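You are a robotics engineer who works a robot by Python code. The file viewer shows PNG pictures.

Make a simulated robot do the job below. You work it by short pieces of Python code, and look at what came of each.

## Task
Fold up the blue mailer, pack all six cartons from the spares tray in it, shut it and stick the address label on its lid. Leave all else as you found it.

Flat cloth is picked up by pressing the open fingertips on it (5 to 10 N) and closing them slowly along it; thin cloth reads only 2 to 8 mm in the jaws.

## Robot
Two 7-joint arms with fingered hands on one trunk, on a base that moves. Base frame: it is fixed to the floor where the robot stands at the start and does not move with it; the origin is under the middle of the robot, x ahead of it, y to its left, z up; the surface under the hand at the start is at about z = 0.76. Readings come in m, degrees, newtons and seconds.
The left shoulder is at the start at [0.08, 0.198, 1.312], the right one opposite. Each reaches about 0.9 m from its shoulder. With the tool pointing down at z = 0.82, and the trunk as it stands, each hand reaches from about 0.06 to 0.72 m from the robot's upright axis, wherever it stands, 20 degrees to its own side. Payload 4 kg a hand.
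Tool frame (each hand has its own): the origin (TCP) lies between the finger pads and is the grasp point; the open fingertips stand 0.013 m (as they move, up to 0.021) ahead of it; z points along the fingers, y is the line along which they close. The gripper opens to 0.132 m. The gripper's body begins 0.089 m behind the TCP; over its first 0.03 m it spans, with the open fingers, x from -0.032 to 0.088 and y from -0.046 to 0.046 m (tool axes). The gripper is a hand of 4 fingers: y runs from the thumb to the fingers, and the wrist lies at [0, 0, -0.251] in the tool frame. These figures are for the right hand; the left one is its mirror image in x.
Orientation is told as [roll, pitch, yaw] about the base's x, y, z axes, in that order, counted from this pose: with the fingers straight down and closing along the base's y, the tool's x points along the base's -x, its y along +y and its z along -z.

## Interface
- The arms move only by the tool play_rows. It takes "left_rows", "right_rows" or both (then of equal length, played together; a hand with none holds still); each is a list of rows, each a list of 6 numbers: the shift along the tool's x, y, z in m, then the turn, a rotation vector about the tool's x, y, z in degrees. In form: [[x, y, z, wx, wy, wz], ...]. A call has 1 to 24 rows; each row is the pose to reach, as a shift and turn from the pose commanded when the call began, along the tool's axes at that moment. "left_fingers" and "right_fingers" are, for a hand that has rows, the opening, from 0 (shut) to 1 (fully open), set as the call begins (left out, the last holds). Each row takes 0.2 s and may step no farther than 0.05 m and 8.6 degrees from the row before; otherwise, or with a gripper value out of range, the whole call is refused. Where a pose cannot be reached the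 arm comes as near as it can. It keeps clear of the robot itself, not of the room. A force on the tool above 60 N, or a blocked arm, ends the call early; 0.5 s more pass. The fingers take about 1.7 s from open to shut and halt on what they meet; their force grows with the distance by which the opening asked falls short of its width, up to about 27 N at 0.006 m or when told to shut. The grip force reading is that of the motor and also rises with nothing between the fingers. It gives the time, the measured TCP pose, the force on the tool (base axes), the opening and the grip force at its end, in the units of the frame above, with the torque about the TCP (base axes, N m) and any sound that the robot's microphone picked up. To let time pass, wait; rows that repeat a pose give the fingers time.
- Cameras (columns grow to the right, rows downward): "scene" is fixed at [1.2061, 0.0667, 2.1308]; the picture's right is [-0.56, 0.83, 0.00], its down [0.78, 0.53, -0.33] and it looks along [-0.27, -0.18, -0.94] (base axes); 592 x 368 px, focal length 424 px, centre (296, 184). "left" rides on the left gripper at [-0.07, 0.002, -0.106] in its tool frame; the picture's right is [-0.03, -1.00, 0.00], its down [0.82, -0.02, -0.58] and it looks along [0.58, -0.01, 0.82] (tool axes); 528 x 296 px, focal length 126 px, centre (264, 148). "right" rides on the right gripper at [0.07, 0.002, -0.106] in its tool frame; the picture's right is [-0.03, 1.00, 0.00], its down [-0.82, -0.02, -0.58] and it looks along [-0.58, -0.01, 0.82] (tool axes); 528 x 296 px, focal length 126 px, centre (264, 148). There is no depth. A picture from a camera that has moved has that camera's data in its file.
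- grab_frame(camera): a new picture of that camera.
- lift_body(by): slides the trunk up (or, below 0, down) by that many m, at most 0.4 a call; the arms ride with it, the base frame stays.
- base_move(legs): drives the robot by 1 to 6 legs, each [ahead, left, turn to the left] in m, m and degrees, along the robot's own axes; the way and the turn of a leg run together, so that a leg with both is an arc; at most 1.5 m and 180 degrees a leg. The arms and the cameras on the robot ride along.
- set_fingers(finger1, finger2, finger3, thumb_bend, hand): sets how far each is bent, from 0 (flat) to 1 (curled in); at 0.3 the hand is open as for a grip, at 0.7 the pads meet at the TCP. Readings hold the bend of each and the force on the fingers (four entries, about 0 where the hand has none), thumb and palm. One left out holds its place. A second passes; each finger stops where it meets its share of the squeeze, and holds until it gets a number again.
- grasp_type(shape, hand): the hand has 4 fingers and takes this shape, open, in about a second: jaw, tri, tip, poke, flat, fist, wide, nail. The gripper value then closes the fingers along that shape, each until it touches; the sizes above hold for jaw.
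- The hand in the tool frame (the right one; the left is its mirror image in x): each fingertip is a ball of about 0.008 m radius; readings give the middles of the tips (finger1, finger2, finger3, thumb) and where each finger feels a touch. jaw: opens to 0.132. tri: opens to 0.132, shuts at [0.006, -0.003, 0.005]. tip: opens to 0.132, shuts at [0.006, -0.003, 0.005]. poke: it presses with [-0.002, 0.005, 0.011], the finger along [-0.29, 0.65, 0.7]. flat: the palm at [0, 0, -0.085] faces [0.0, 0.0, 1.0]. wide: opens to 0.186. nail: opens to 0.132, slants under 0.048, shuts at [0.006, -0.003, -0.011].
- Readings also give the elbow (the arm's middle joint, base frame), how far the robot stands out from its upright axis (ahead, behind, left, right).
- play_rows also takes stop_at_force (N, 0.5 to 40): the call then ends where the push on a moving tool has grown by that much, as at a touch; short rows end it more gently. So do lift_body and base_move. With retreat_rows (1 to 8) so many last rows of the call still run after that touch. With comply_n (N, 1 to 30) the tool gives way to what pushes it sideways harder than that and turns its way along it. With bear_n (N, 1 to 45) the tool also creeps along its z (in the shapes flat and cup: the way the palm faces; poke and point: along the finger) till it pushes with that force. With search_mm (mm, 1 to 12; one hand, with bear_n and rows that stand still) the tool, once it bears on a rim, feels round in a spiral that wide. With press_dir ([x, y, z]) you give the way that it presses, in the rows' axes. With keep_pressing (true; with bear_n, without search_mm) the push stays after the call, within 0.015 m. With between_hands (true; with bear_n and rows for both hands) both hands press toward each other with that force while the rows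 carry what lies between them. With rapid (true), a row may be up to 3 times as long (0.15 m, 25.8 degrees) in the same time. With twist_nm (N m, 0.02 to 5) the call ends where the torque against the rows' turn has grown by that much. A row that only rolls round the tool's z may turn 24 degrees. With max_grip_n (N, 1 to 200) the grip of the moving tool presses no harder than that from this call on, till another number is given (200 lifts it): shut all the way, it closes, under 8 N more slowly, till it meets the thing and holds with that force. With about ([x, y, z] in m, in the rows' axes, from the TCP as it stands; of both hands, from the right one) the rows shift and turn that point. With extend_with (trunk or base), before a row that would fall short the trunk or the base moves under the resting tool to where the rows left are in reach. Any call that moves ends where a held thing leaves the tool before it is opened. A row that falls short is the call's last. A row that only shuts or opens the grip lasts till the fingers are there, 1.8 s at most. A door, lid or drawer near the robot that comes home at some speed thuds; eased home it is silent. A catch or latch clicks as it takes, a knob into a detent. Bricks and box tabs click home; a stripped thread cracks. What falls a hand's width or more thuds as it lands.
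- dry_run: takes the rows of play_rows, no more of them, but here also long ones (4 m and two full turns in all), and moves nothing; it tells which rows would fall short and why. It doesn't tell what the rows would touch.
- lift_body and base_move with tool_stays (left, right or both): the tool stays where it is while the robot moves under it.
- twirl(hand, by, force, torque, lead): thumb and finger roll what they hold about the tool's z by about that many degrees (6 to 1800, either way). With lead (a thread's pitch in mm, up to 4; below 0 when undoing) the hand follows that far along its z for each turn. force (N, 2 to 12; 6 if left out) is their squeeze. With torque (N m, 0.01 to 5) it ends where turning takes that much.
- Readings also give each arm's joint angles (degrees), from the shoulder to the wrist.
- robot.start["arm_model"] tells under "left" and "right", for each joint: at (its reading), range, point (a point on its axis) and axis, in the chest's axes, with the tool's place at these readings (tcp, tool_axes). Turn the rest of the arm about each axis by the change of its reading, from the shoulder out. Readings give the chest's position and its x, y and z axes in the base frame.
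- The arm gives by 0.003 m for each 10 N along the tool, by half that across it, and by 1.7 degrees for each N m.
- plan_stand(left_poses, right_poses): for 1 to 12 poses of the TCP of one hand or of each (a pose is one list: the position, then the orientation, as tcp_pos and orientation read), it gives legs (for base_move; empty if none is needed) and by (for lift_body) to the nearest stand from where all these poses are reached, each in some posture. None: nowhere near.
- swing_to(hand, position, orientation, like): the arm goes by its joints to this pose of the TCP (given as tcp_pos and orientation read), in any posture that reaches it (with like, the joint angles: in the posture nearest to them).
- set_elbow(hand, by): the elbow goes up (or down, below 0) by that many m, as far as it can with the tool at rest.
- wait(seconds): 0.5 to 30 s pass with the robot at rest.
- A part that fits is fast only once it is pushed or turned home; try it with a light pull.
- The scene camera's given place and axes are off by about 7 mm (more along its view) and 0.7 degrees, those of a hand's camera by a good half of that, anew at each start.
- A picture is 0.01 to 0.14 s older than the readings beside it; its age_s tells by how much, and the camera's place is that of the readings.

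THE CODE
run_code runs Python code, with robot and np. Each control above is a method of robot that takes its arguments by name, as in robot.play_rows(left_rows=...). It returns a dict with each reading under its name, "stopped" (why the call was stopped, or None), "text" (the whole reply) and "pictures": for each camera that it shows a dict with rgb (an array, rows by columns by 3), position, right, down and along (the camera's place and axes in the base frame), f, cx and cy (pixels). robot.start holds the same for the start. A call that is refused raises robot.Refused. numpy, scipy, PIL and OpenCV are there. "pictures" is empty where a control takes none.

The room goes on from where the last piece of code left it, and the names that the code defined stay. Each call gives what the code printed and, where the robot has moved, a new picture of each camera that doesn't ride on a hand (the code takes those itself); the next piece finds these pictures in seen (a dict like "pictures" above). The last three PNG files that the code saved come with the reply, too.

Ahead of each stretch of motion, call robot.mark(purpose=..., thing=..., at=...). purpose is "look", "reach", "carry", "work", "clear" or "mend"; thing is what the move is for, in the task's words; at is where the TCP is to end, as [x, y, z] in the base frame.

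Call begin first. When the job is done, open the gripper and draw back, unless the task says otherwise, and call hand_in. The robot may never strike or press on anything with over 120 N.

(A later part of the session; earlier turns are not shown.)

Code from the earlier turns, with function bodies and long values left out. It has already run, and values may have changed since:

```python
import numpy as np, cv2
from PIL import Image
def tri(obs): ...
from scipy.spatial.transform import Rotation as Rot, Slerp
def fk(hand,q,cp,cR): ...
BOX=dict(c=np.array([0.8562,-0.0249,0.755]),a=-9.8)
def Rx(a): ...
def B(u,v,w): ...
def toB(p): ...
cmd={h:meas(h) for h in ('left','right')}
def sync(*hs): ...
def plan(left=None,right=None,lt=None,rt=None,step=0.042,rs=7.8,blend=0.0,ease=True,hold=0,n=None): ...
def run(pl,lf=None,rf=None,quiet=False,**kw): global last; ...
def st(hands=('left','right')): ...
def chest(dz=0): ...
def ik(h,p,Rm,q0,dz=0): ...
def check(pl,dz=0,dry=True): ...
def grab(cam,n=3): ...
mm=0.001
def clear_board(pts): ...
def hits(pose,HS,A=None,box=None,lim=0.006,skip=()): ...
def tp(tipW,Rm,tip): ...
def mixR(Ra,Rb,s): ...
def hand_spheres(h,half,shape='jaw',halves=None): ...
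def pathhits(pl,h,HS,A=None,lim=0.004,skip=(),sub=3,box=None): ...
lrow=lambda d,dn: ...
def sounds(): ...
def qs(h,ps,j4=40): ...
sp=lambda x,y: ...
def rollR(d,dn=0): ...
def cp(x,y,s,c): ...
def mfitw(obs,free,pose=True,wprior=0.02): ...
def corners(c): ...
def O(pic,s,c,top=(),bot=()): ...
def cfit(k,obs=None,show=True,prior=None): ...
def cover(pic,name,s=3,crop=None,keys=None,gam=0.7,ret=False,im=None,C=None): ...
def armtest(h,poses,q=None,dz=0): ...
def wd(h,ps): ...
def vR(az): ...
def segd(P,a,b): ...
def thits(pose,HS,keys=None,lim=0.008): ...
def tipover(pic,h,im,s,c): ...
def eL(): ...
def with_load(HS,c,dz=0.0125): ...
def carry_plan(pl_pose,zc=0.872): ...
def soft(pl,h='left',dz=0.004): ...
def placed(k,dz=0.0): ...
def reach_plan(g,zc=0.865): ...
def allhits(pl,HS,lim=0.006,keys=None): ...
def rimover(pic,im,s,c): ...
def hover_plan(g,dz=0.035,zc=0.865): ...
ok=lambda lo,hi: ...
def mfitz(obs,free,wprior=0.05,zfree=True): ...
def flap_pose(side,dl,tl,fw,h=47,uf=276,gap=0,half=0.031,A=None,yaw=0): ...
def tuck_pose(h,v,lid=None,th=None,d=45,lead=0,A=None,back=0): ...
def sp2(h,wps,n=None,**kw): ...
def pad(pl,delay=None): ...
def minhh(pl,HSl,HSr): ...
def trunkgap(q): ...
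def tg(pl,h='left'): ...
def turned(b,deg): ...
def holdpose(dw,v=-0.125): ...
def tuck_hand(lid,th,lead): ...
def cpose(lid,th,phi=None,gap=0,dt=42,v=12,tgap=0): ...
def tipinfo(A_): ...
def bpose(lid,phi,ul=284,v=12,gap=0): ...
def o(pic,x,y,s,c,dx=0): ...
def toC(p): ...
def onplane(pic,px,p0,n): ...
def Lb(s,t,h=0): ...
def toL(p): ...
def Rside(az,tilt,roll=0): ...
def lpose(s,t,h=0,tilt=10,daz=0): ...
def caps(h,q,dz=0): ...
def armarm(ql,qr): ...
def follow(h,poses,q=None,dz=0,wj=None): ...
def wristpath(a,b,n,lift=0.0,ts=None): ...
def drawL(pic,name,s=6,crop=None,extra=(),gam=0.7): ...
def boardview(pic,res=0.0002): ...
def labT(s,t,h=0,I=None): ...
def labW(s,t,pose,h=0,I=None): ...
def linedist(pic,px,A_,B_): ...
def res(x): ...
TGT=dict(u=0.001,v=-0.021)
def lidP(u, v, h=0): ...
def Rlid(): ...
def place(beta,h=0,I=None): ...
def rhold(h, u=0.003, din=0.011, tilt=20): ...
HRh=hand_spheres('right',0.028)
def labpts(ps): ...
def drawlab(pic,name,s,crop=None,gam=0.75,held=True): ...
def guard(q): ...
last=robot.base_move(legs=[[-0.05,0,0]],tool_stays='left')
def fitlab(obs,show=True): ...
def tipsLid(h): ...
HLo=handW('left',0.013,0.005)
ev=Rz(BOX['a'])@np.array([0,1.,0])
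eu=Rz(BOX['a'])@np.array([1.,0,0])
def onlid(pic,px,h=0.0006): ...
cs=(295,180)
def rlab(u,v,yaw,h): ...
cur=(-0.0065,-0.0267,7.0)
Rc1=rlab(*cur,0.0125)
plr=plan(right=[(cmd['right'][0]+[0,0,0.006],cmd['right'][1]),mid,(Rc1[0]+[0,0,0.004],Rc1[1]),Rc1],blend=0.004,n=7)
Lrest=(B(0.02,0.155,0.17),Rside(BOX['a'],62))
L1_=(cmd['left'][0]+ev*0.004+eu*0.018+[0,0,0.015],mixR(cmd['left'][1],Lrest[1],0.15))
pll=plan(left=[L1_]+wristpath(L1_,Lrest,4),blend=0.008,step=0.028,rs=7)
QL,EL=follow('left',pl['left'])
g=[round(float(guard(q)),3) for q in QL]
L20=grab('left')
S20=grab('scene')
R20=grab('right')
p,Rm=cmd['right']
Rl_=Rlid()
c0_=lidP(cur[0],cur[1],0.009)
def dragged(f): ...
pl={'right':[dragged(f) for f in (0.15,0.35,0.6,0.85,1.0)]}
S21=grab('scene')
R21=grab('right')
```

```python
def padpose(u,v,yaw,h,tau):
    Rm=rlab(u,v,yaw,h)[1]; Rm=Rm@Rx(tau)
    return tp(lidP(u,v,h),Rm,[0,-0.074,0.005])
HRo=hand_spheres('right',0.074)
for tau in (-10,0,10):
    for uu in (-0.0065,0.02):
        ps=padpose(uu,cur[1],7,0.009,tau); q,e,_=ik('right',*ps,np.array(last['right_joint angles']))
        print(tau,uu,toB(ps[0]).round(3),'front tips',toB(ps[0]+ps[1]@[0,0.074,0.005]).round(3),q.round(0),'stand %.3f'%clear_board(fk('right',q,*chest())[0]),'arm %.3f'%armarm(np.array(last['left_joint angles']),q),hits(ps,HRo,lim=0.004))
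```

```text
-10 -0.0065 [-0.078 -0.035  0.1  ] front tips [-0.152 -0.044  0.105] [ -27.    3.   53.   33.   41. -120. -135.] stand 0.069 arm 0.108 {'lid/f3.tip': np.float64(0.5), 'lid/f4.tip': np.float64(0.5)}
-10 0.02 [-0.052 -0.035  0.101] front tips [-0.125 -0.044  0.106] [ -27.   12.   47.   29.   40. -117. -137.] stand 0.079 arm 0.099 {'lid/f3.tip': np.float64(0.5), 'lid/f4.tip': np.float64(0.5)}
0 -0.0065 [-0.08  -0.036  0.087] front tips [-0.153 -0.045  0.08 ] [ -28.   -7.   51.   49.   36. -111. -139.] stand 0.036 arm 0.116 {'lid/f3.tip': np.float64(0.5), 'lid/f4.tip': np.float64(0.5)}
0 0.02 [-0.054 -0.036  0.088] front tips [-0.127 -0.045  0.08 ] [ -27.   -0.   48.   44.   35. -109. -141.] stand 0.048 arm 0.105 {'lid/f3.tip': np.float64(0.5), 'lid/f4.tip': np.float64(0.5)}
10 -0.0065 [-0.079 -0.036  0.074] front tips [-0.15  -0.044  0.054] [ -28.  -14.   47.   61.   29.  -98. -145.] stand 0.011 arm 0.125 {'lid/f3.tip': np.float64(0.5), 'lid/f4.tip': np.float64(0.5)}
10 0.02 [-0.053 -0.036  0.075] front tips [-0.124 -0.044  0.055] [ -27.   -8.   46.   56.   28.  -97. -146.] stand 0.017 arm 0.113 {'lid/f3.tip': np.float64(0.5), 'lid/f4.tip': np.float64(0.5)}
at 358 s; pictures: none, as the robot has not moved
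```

```python
pu,pv=cur[0]+0.024*np.cos(np.radians(7)),cur[1]+0.024*np.sin(np.radians(7))
Rp1=padpose(pu,pv,7,0.0115,0)
p,Rm=cmd['right']
pl=plan(right=[(p+[0,0,0.009],Rm),(Rp1[0]+[0,0,0.008],Rp1[1]),Rp1],blend=0.005,n=7)
robot.mark(purpose='mend',thing='address label',at=list(Rp1[0]))
run(pl,rf=1.0); print(tipsLid('right'))
for i in range(6):
    hmin=min(t[2] for t in tipsLid('right')[2:]); ff=last['right_finger forces']
    if sum(ff)>0.7: break
    dz=max(0.0008,(hmin-9.3)*mm)
    p,Rm=cmd['right']; run({'right':[(p-[0,0,dz],Rm)]},quiet=True); print(round(dz,4),last['right_finger forces'],tipsLid('right')[2:])
print(last.get('right_touch'),last['right_fingertips'])
R22=grab('right'); drawlab(R22,'r.png',4,(60,30,400,260),held=False)
```

```text
t 359.9 stopped: None | chest z 1.3818 |  []
  right B [-0.0554 -0.0326  0.0886] err mm [ 0.8  0.2 -1.9] 0.5deg F_B [ 0.8 -0.2  0.8] open 0.132 gf 0.0 ff [0.0, 0.0, 0.1, 0.1, 0.0, 0.0] q [-27.7, -0.7, 49.7, 42.4, 34.7, -109.2, -140.1]
  board clearance 0.051
[[-127.0, -59.8, 8.5], [-130.7, -23.4, 10.1], [16.6, -6.1, 9.5], [20.8, -42.6, 7.9]]
0.0008 [0.0, 0.0, 0.0, 0.1, 0.0, 0.1] [[16.1, -5.8, 9.7], [20.4, -42.2, 8.2]]
0.0008 [0.0, 0.0, 0.1, 0.0, 0.0, 0.0] [[16.1, -6.5, 7.7], [20.4, -42.9, 6.2]]
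0.0008 [0.1, 0.0, 0.1, 0.0, 0.1, 0.0] [[16.6, -5.3, 7.5], [20.9, -41.7, 5.9]]
0.0008 [0.1, 0.0, 0.2, 0.1, 0.4, 0.1] [[16.9, -5.3, 7.1], [21.1, -41.8, 5.5]]
[None, None, None, [0.0188, -0.0739, 0.0134]] [[0.0186, 0.0747, 0.0066], [-0.018, 0.0741, 0.0051], [-0.0179, -0.0742, 0.0045], [0.0188, -0.0741, 0.0061]]
at 362 s; pictures: scene, r.png
```

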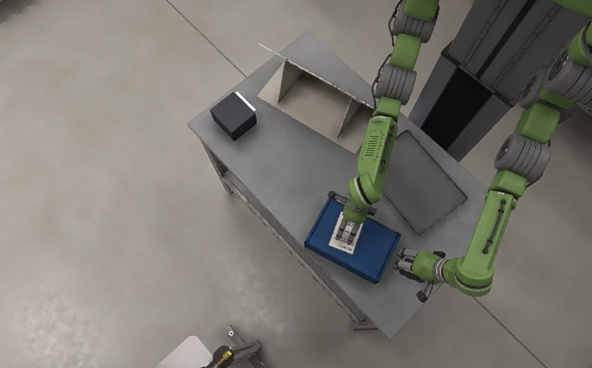

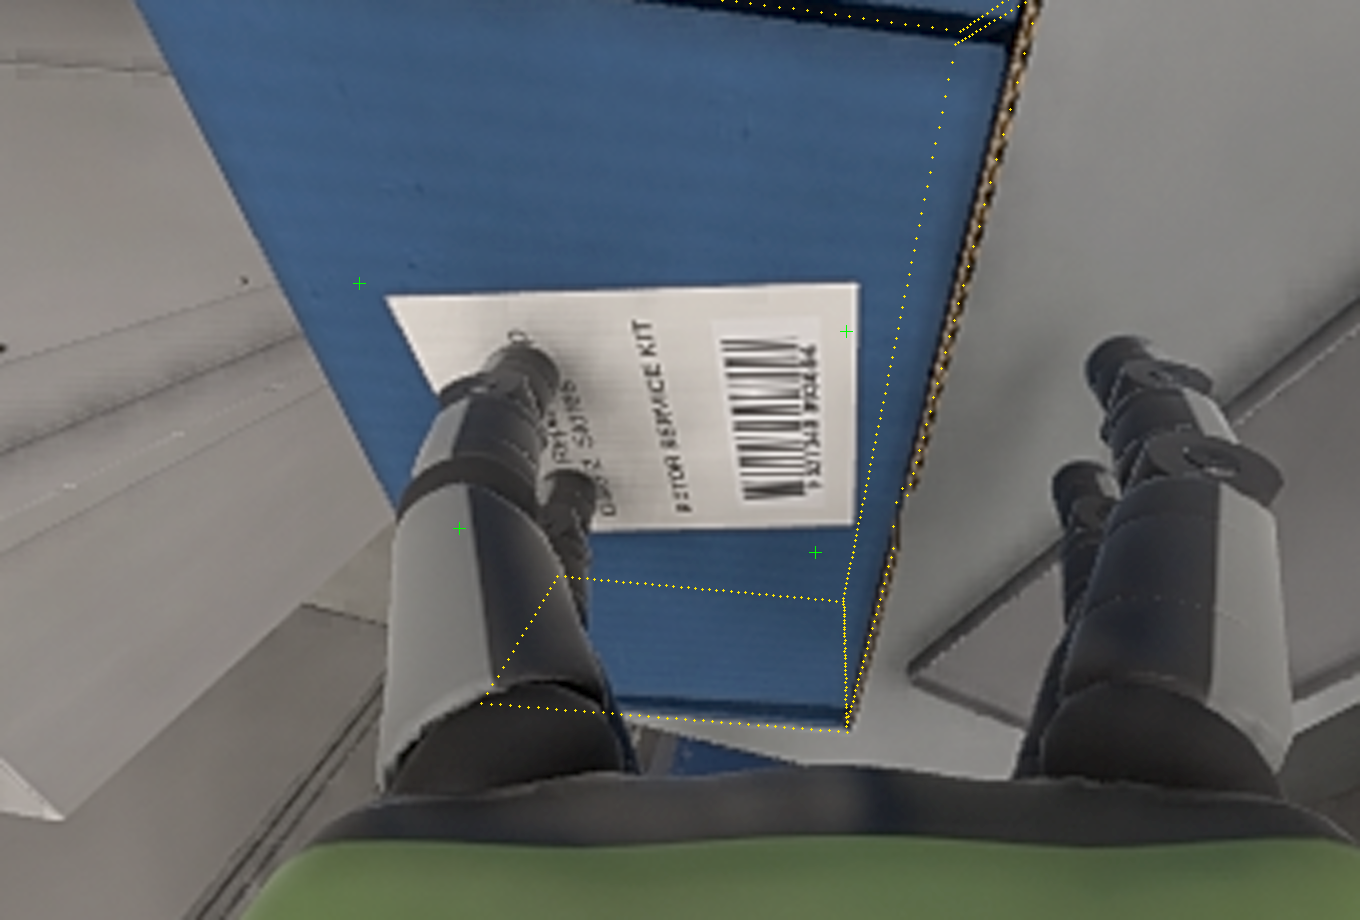

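```python
p,Rm=cmd['right']
def dragged(f):
    Q=Rot.from_rotvec(np.radians(-cur[2]*f)*Rl_[:,2]).as_matrix()
    return (c0_+Q@(p-c0_)+Rl_@np.array([TGT['u']-cur[0],TGT['v']-cur[1],0])*f,Q@Rm)
pl={'right':[dragged(f) for f in (0,0,0.15,0.35,0.6,0.85,1.0)]}
run(pl,bear_n=2.0)
print(tipsLid('right'),sounds(),last.get('right_touch'),last['right_fingertips'])
S23=grab('scene'); R23=grab('right')
drawlab(S23,'s.png',10,(295,180,420,295),held=False); drawlab(R23,'r.png',4,(60,30,400,260),held=False)
```

```text
t 363.4 stopped: None | chest z 1.3816 |  []
  right B [-0.0496 -0.0195  0.0856] err mm [0. 0. 0.] 0.0deg F_B [-1.6  0.6  1.7] open 0.132 gf 0.0 ff [0.0, 0.1, 0.8, 0.0, 1.3, 0.0] q [-29.0, 1.8, 48.3, 40.0, 33.6, -106.8, -133.0]
  board clearance 0.057
[[-124.2, -37.7, 5.1], [-123.4, -1.1, 6.6], [24.9, -1.9, 6.5], [24.6, -38.7, 5.0]] [] [None, None, [-0.0191, -0.0739, 0.0116], [0.0183, -0.0738, 0.0114]] [[0.0186, 0.0747, 0.0066], [-0.018, 0.0741, 0.0051], [-0.0179, -0.0742, 0.0045], [0.0188, -0.0741, 0.0061]]
at 363 s; pictures: scene, s.png, r.png
```

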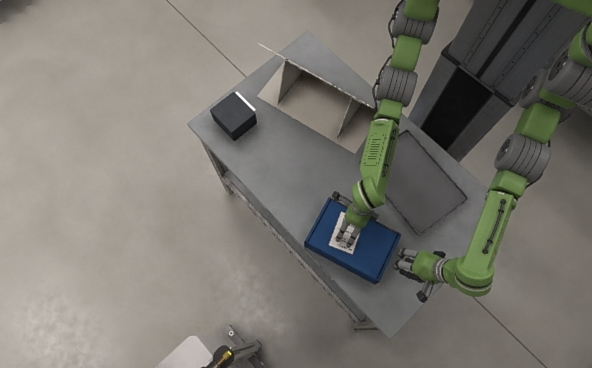

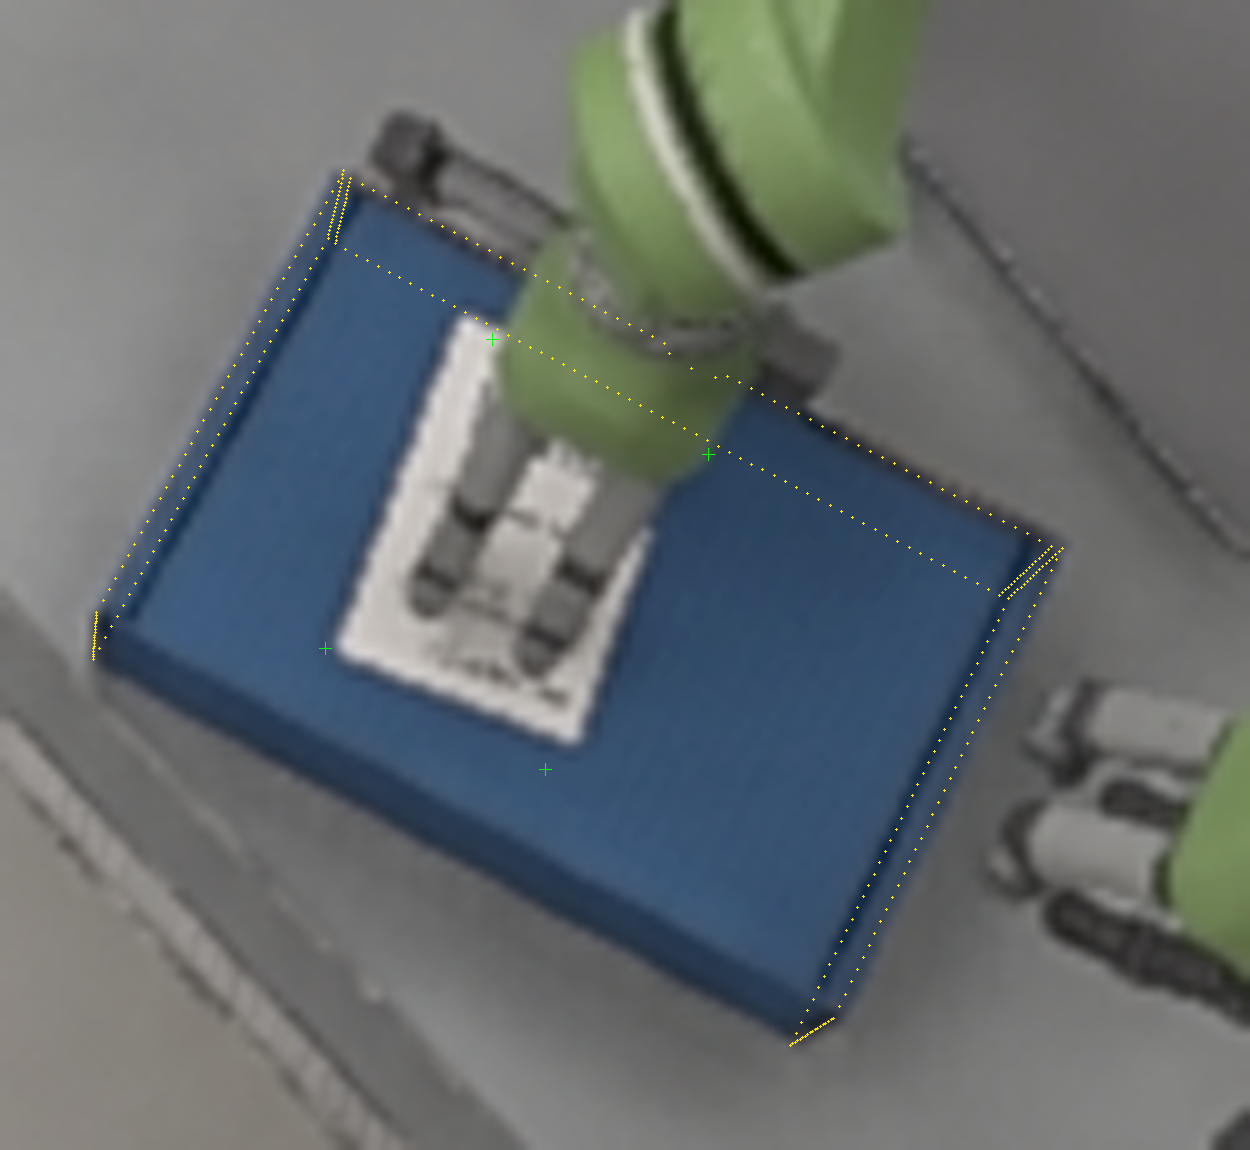

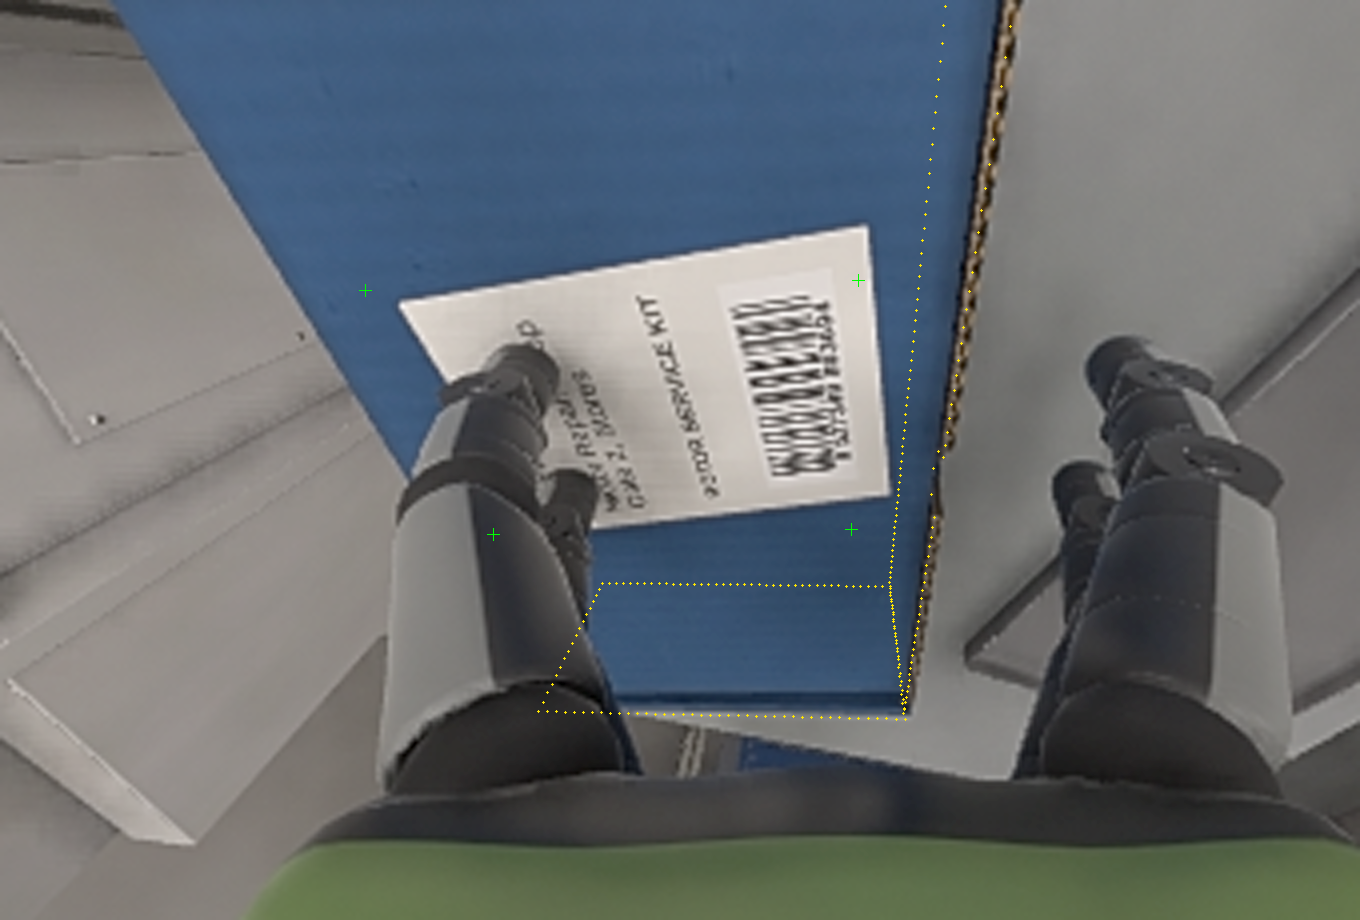

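```python
Rc2=rlab(*cur,0.0105)
p,Rm=cmd['right']
pl=plan(right=[(p+[0,0,0.013],Rm),(Rc2[0]+[0,0,0.009],Rc2[1]),Rc2],blend=0.005,n=8)
check(pl,dry=False)
robot.mark(purpose='reach',thing='address label',at=list(Rc2[0]))
run(pl,rf=0.016/0.132); print(tipsLid('right'))
if not last['stopped']:
    robot.mark(purpose='work',thing='address label',at=list(rlab(*cur,0.007)[0]))
    last=robot.play_rows(right_rows=[[0]*6]*6,bear_n=15); sync('right'); st(('right',)); print(tipsLid('right'),sounds(),last.get('right_touch'))
R24=grab('right'); L24=grab('left'); drawlab(R24,'r.png',4,(60,30,400,260),held=False); drawlab(L24,'l.png',7,(220,40,400,190),held=False)
```

```text
right 8 rows; ik err [0.001 0.    0.059] q end [ -27.   14.   40.   34.   32. -104. -143.]
t 365.5 stopped: None | chest z 1.3819 |  []
  right B [-0.0049 -0.0286  0.0907] err mm [ 1.7 -1.9 -0.5] 0.1deg F_B [-0.7 -1.   0.4] open 0.0219 gf 9.2 ff [0.0, 0.1, 0.0, 0.1, 0.1, 0.0] q [-27.0, 14.4, 39.8, 33.7, 32.1, -103.7, -143.7]
  board clearance 0.070
[[-19.1, -48.7, 9.0], [-24.2, -12.9, 9.8], [10.1, -9.3, 10.3], [18.1, -43.6, 10.2]]
t 367.2 stopped: None | chest z 1.3816 |  []
  right B [-0.001  -0.0285  0.0873] err mm [0. 0. 0.] 0.0deg F_B [-0.7 -0.3 19.7] open 0.0158 gf 0.1 ff [5.2, 4.8, 2.8, 0.1, 6.3, 0.0] q [-27.0, 15.4, 38.6, 33.4, 31.3, -102.1, -144.4]
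  board clearance 0.071
[[-14.3, -48.8, 6.5], [-17.6, -12.8, 6.4], [14.1, -9.3, 7.0], [19.7, -44.1, 5.3]] [] [[0.0185, 0.0148, 0.0146], [-0.0192, 0.0124, 0.014], [-0.0192, -0.0155, 0.0135], [0.0173, -0.0193, 0.0148]]
at 367 s; pictures: scene, r.png, l.png
```

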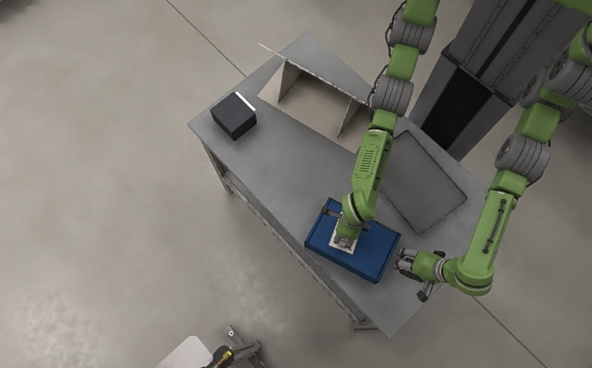

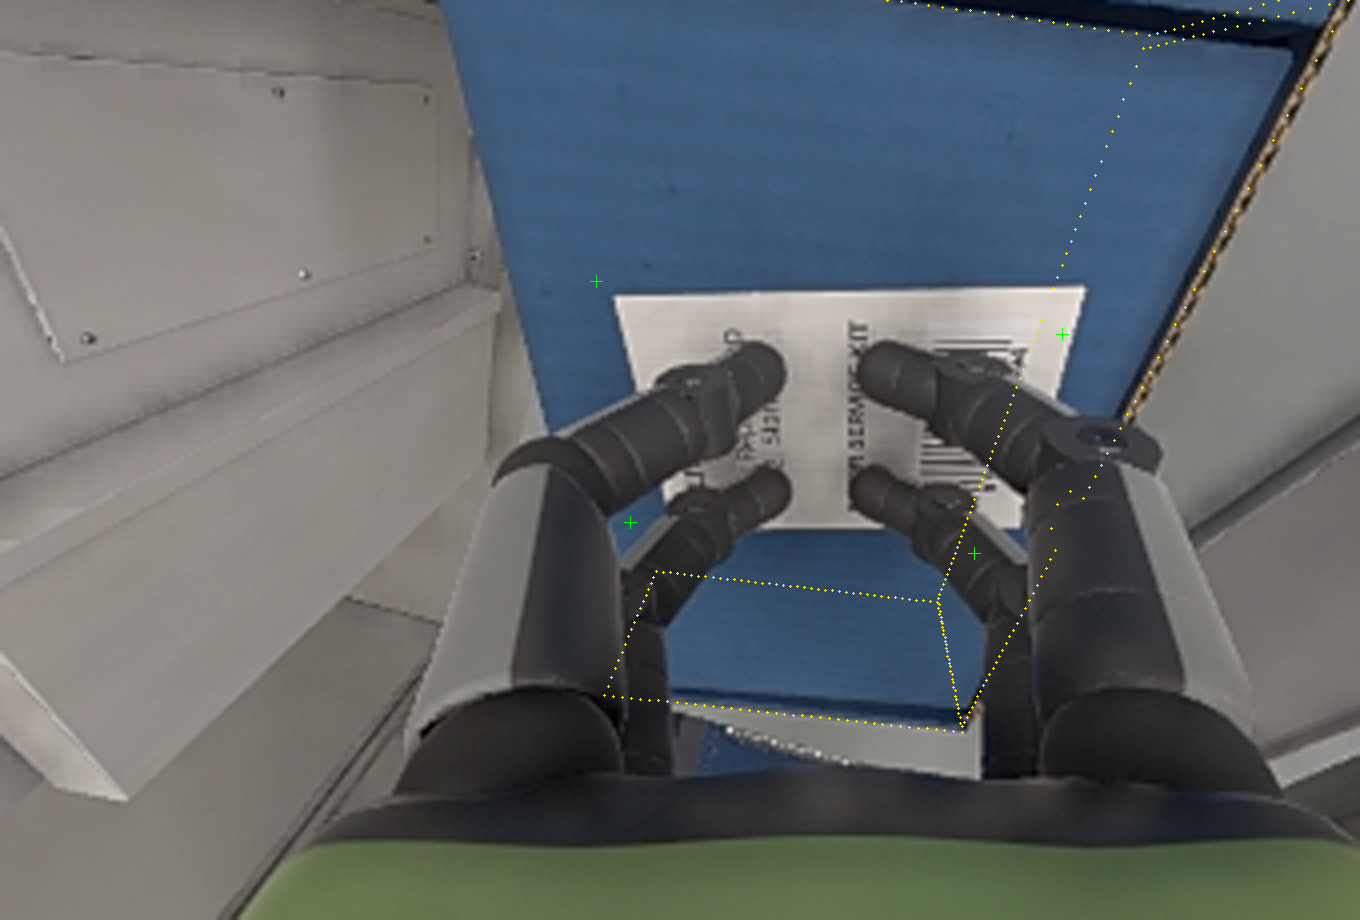

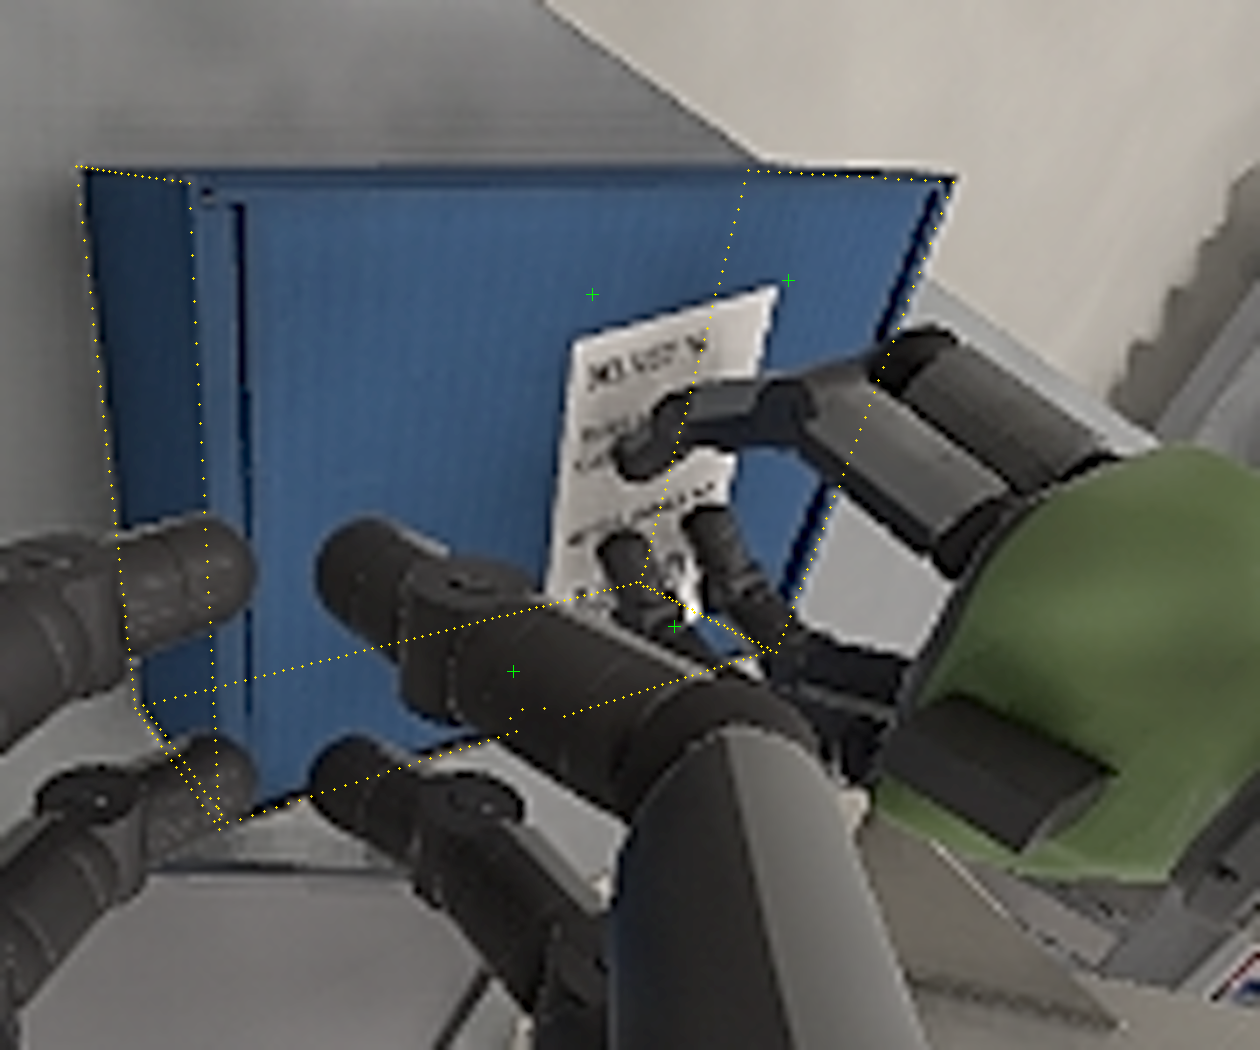

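```python
p,Rm=cmd['right']
sh=Rlid()@np.array([-0.005,0.001,0])
pl={'right':[(p+sh*f,Rm) for f in (0.2,0.4,0.6,0.8,1,1,1)]}
robot.mark(purpose='work',thing='address label',at=list(pl['right'][-1][0]))
run(pl,rf=0.072/0.132,bear_n=12)
print(tipsLid('right'),sounds())
R25=grab('right'); drawlab(R25,'r.png',4,(60,30,400,260),held=False)
```

```text
t 369.1 stopped: None | chest z 1.3837 |  []
  right B [-0.0074 -0.0269  0.0881] err mm [0. 0. 0.] 0.0deg F_B [ 2.   0.1 11.5] open 0.0515 gf 3.8 ff [4.4, 3.5, 3.3, 0.1, 0.5, 0.0] q [-27.3, 14.4, 39.5, 33.7, 31.8, -103.2, -143.9]
  board clearance 0.071
[[-35.2, -48.6, 8.8], [-39.3, -13.1, 9.0], [18.9, -5.7, 8.4], [31.2, -41.1, 7.3]] []
at 369 s; pictures: scene, r.png
```

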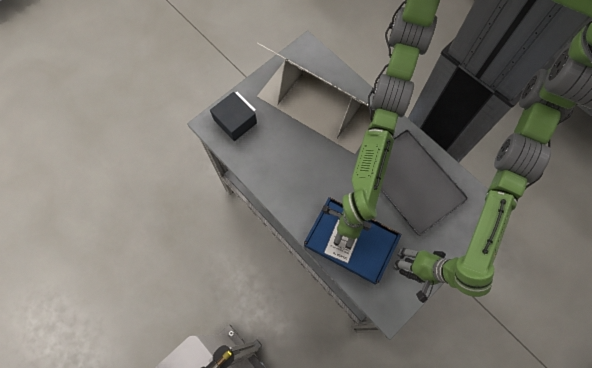

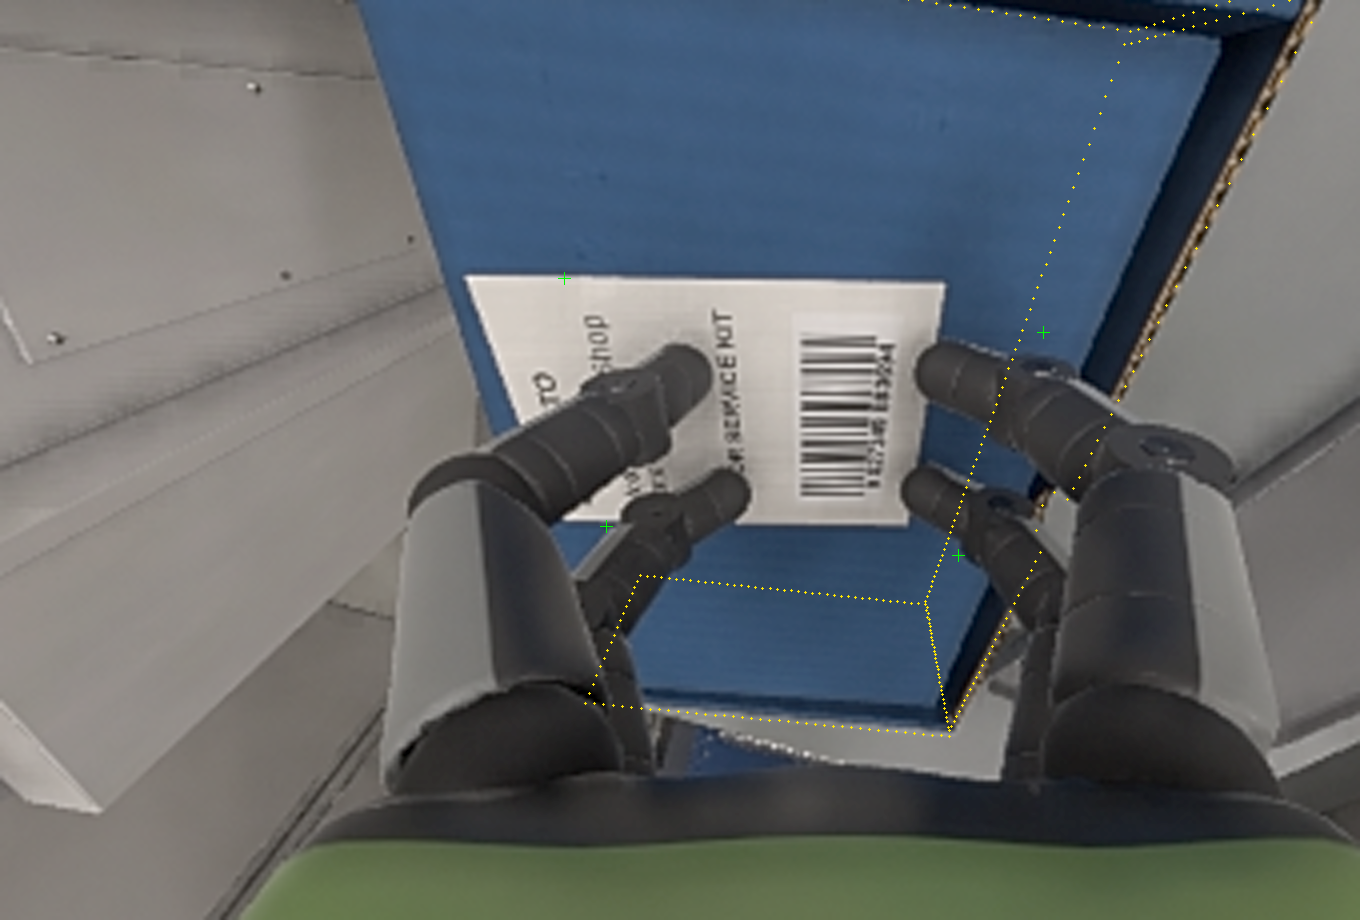

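```python
print(last['text'])
S25=grab('scene'); L25=grab('left')
drawlab(S25,'s.png',10,(295,180,420,295),held=False); drawlab(L25,'l.png',7,(220,40,400,190),held=False)
c_=(60,30)
for nm,pic,px in (('24 farR',R24,(615,296)),('24 nearR',R24,(1085,286)),('24 lid back',R24,(440,0)),('24 lid back2',R24,(545,425)),('24 lid frontR',R24,(1292,50)),('25 farR',R25,(465,276)),('25 nearR',R25,(945,283)),('25 nearL',R25,(906,525)),('25 lid back',R25,(357,0)),('25 lid back2',R25,(488,440)),('25 lid frontR',R25,(1222,40)),('25 lid frontL',R25,(940,708))):
    print(nm,onlid(pic,cp(*px,4,c_)).round(1))
```

```text
time_s: 369.1
left_tcp_pos: [0.891, 0.2068, 0.929]
left_orientation: [-28.2, 0.1, 4.5]
left_wrist_force: [0.3, -0.2, 0.0]
left_mean force: [-0.2, -0.1, 0.07]
left_ft_torque: [0.02, -0.01, -0.02]
left_opening: 0.008
left_grasp_force: 0.0
left_shape: wide
left_bend: [0.68, 0.68, 0.68, 0.68]
left_finger forces: [0.0, 0.1, 0.0, 0.1, 0.1, 0.0]
left_fingertips: [[-0.0179, 0.0122, 0.0052], [0.0183, 0.0111, 0.0047], [0.0189, -0.0114, 0.0044], [-0.0198, -0.0122, 0.0051]]
left_joint angles: [18.3, -18.6, 84.8, 23.5, 64.1, -110.7, 123.8]
left_elbow: [0.5777, 0.2887, 1.1895]
right_tcp_pos: [0.879, 0.0252, 0.8496]
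right_orientation: [-2.1, 0.3, 101.9]
right_wrist_force: [2.0, 0.3, 11.5]
right_mean force: [-3.86, -1.22, 13.22]
right_ft_torque: [0.05, 0.09, 0.02]
right_opening: 0.0515
right_grasp_force: 3.8
right_shape: jaw
right_bend: [0.57, 0.57, 0.58, 0.53]
right_finger forces: [4.4, 3.5, 3.3, 0.1, 0.5, 0.0]
right_fingertips: [[0.0179, 0.0307, 0.0035], [-0.0178, 0.0302, 0.0033], [-0.0177, -0.0284, 0.004], [0.019, -0.0361, 0.0051]]
right_touch: [[0.0183, 0.0293, 0.0132], [-0.0191, 0.0304, 0.0133], [-0.019, -0.0281, 0.0133], [0.0132, -0.0384, 0.0128]]
right_joint angles: [-27.3, 14.4, 39.5, 33.7, 31.8, -103.2, -143.9]
right_elbow: [0.5767, -0.0572, 1.1504]
right joints allow a turn about the tool's z of: [320.0, -30.0]
trunk travel left (down, up): [-0.792, 0.048]
robot x, y, heading: [0.3471, 0.0952, -11.7]
stands out: [0.61, 0.275, 0.389, 0.288]
chest position: [0.3492, 0.0987, 1.3837]
chest axes: [[0.9797, -0.2006, -0.0013], [0.2006, 0.9797, -0.0008], [0.0015, 0.0005, 1.0]]
stops so far: 4
24 farR [ 53.8 -56.4]
24 nearR [-56.4 -71. ]
24 lid back [  78.8 -106.1]
24 lid back2 [ 77.9 -17.8]
24 lid frontR [ -76.7 -115.8]
25 farR [ 80.2 -57.2]
25 nearR [-28.8 -67.9]
25 nearL [-35.7   5.3]
25 lid back [  85.6 -103.1]
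25 lid back2 [ 86.4 -12.6]
25 lid frontR [ -67.6 -115.1]
25 lid frontL [-73.  107.1]
at 369 s; pictures: s.png, l.png
```

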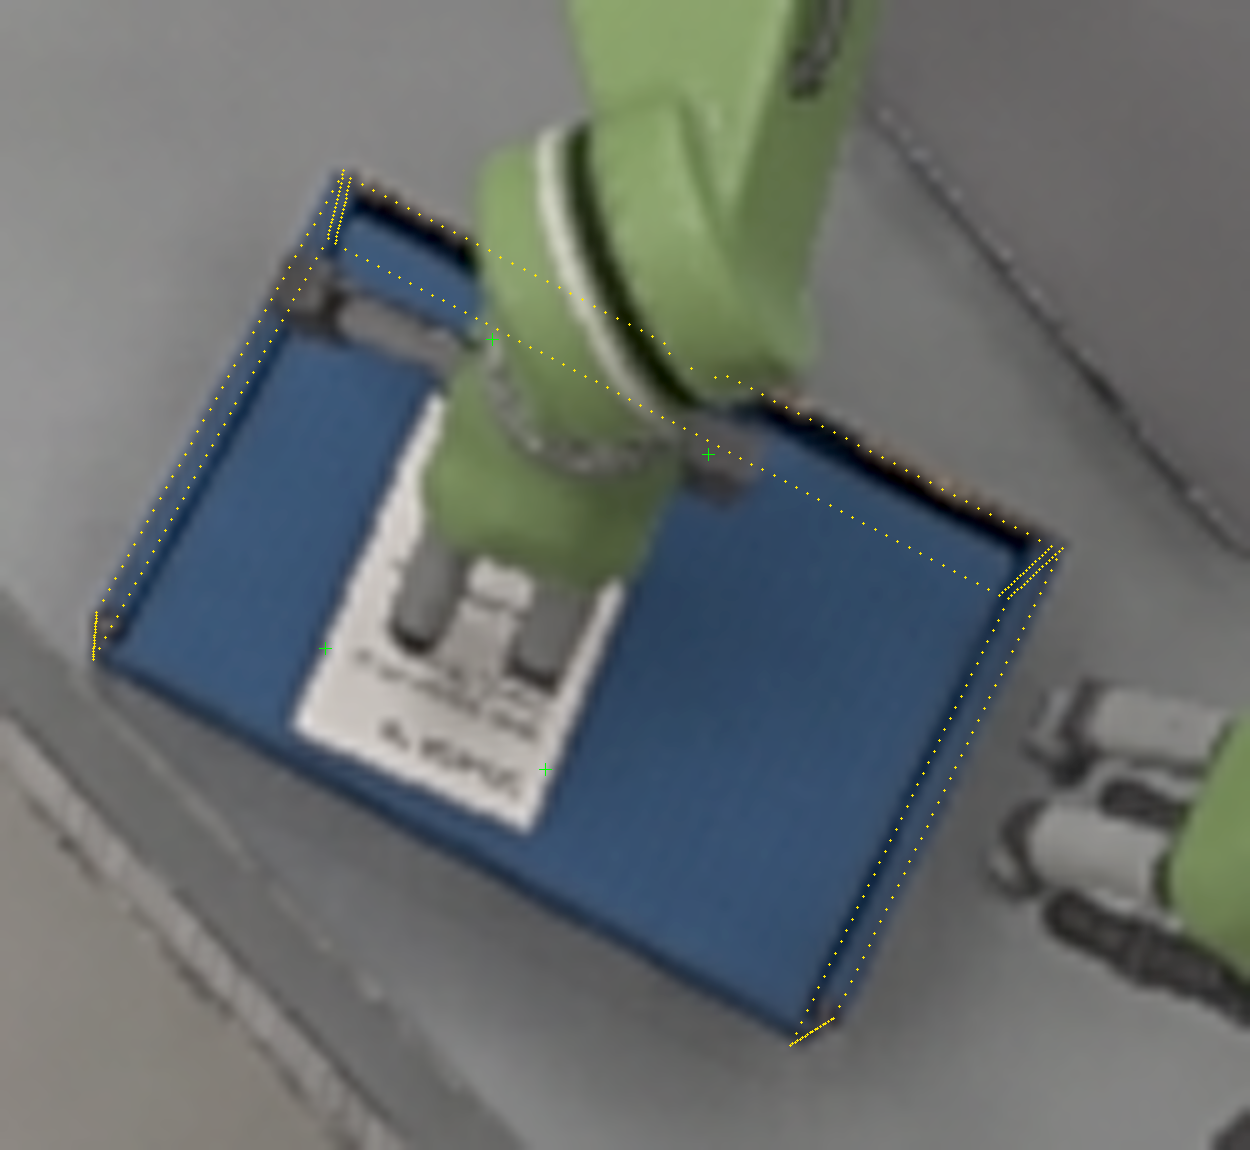

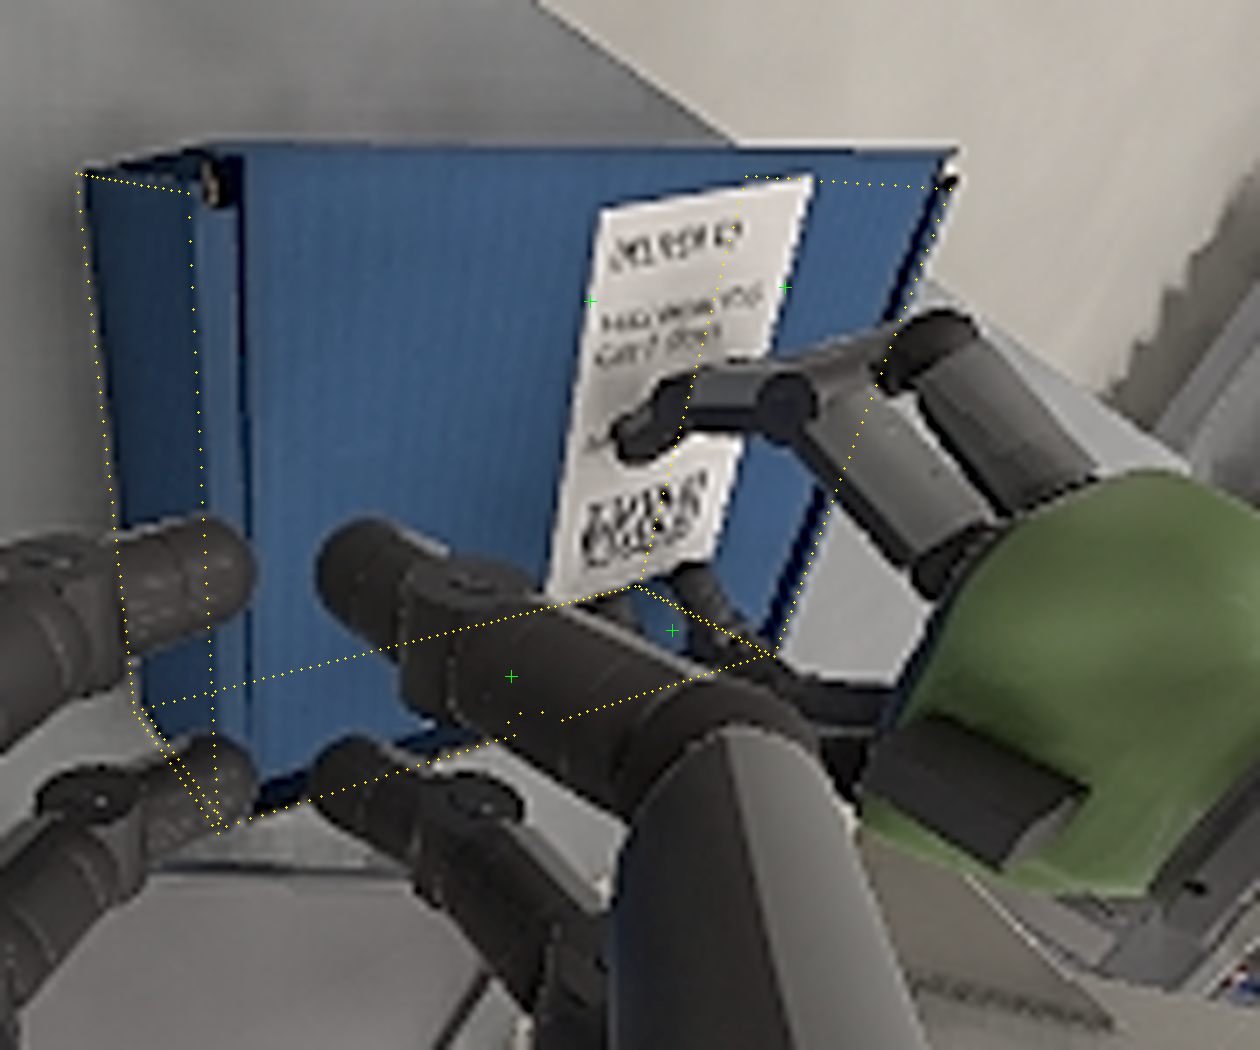

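```python
def zoom(pic,crop,s,gam=0.7):
    x0,y0,x1,y1=crop; im=cv2.resize(np.ascontiguousarray(pic['rgb'][y0:y1,x0:x1]),None,fx=s,fy=s,interpolation=cv2.INTER_CUBIC); return (255*(im/255.)**gam).astype(np.uint8)
Image.fromarray(np.hstack([zoom(L24,(285,55,350,145),12),zoom(L25,(285,55,350,145),12)])).save('a.png')
Image.fromarray(zoom(R25,(165,85,345,185),9)).save('b.png')
cl2=(220,40)
def lid3(p): return (Rlid().T@(p-lidP(0,0))*1000).round(1)
for nm,ob in dict(farR=[o(R25,465,276,4,c_),o(L25,815,175,7,cl2),o(S25,290,728,10,cs)],nearR=[o(R25,945,283,4,c_),o(L25,714,560,7,cl2)],nearL=[o(R25,906,525,4,c_),o(L25,548,600,7,cl2)],farL=[o(L25,600,211,7,cl2),o(S25,528,835,10,cs)],
   farR24=[o(R24,615,296,4,c_),o(L24,780,285,7,cl2)],nearR24=[o(R24,1085,286,4,c_),o(L24,695,622,7,cl2)]).items():
    p_,e=tri(ob); print(nm,lid3(p_),e)
```

```text
farR [ 84.2 -56.9  -2.2] [array([-2.6, -0.9]), array([-0.9,  0.8]), array([ 0.1, -0.1])]
nearR [-28.9 -67.9   0.8] [array([0.2, 0.1]), array([ 0. , -0.1])]
nearL [-33.6   5.6  -1.5] [array([-1.9, -1. ]), array([-0. ,  1.2])]
farL [78.4 21.2  1. ] [array([ 0. , -0.2]), array([ 0. , -0.1])]
farR24 [ 55.7 -56.2  -0.9] [array([-1.4, -0.5]), array([-0.5,  0.6])]
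nearR24 [-57.1 -70.7  -0.5] [array([0.1, 0. ]), array([-0., -0.])]
at 369 s; pictures: a.png, b.png
```

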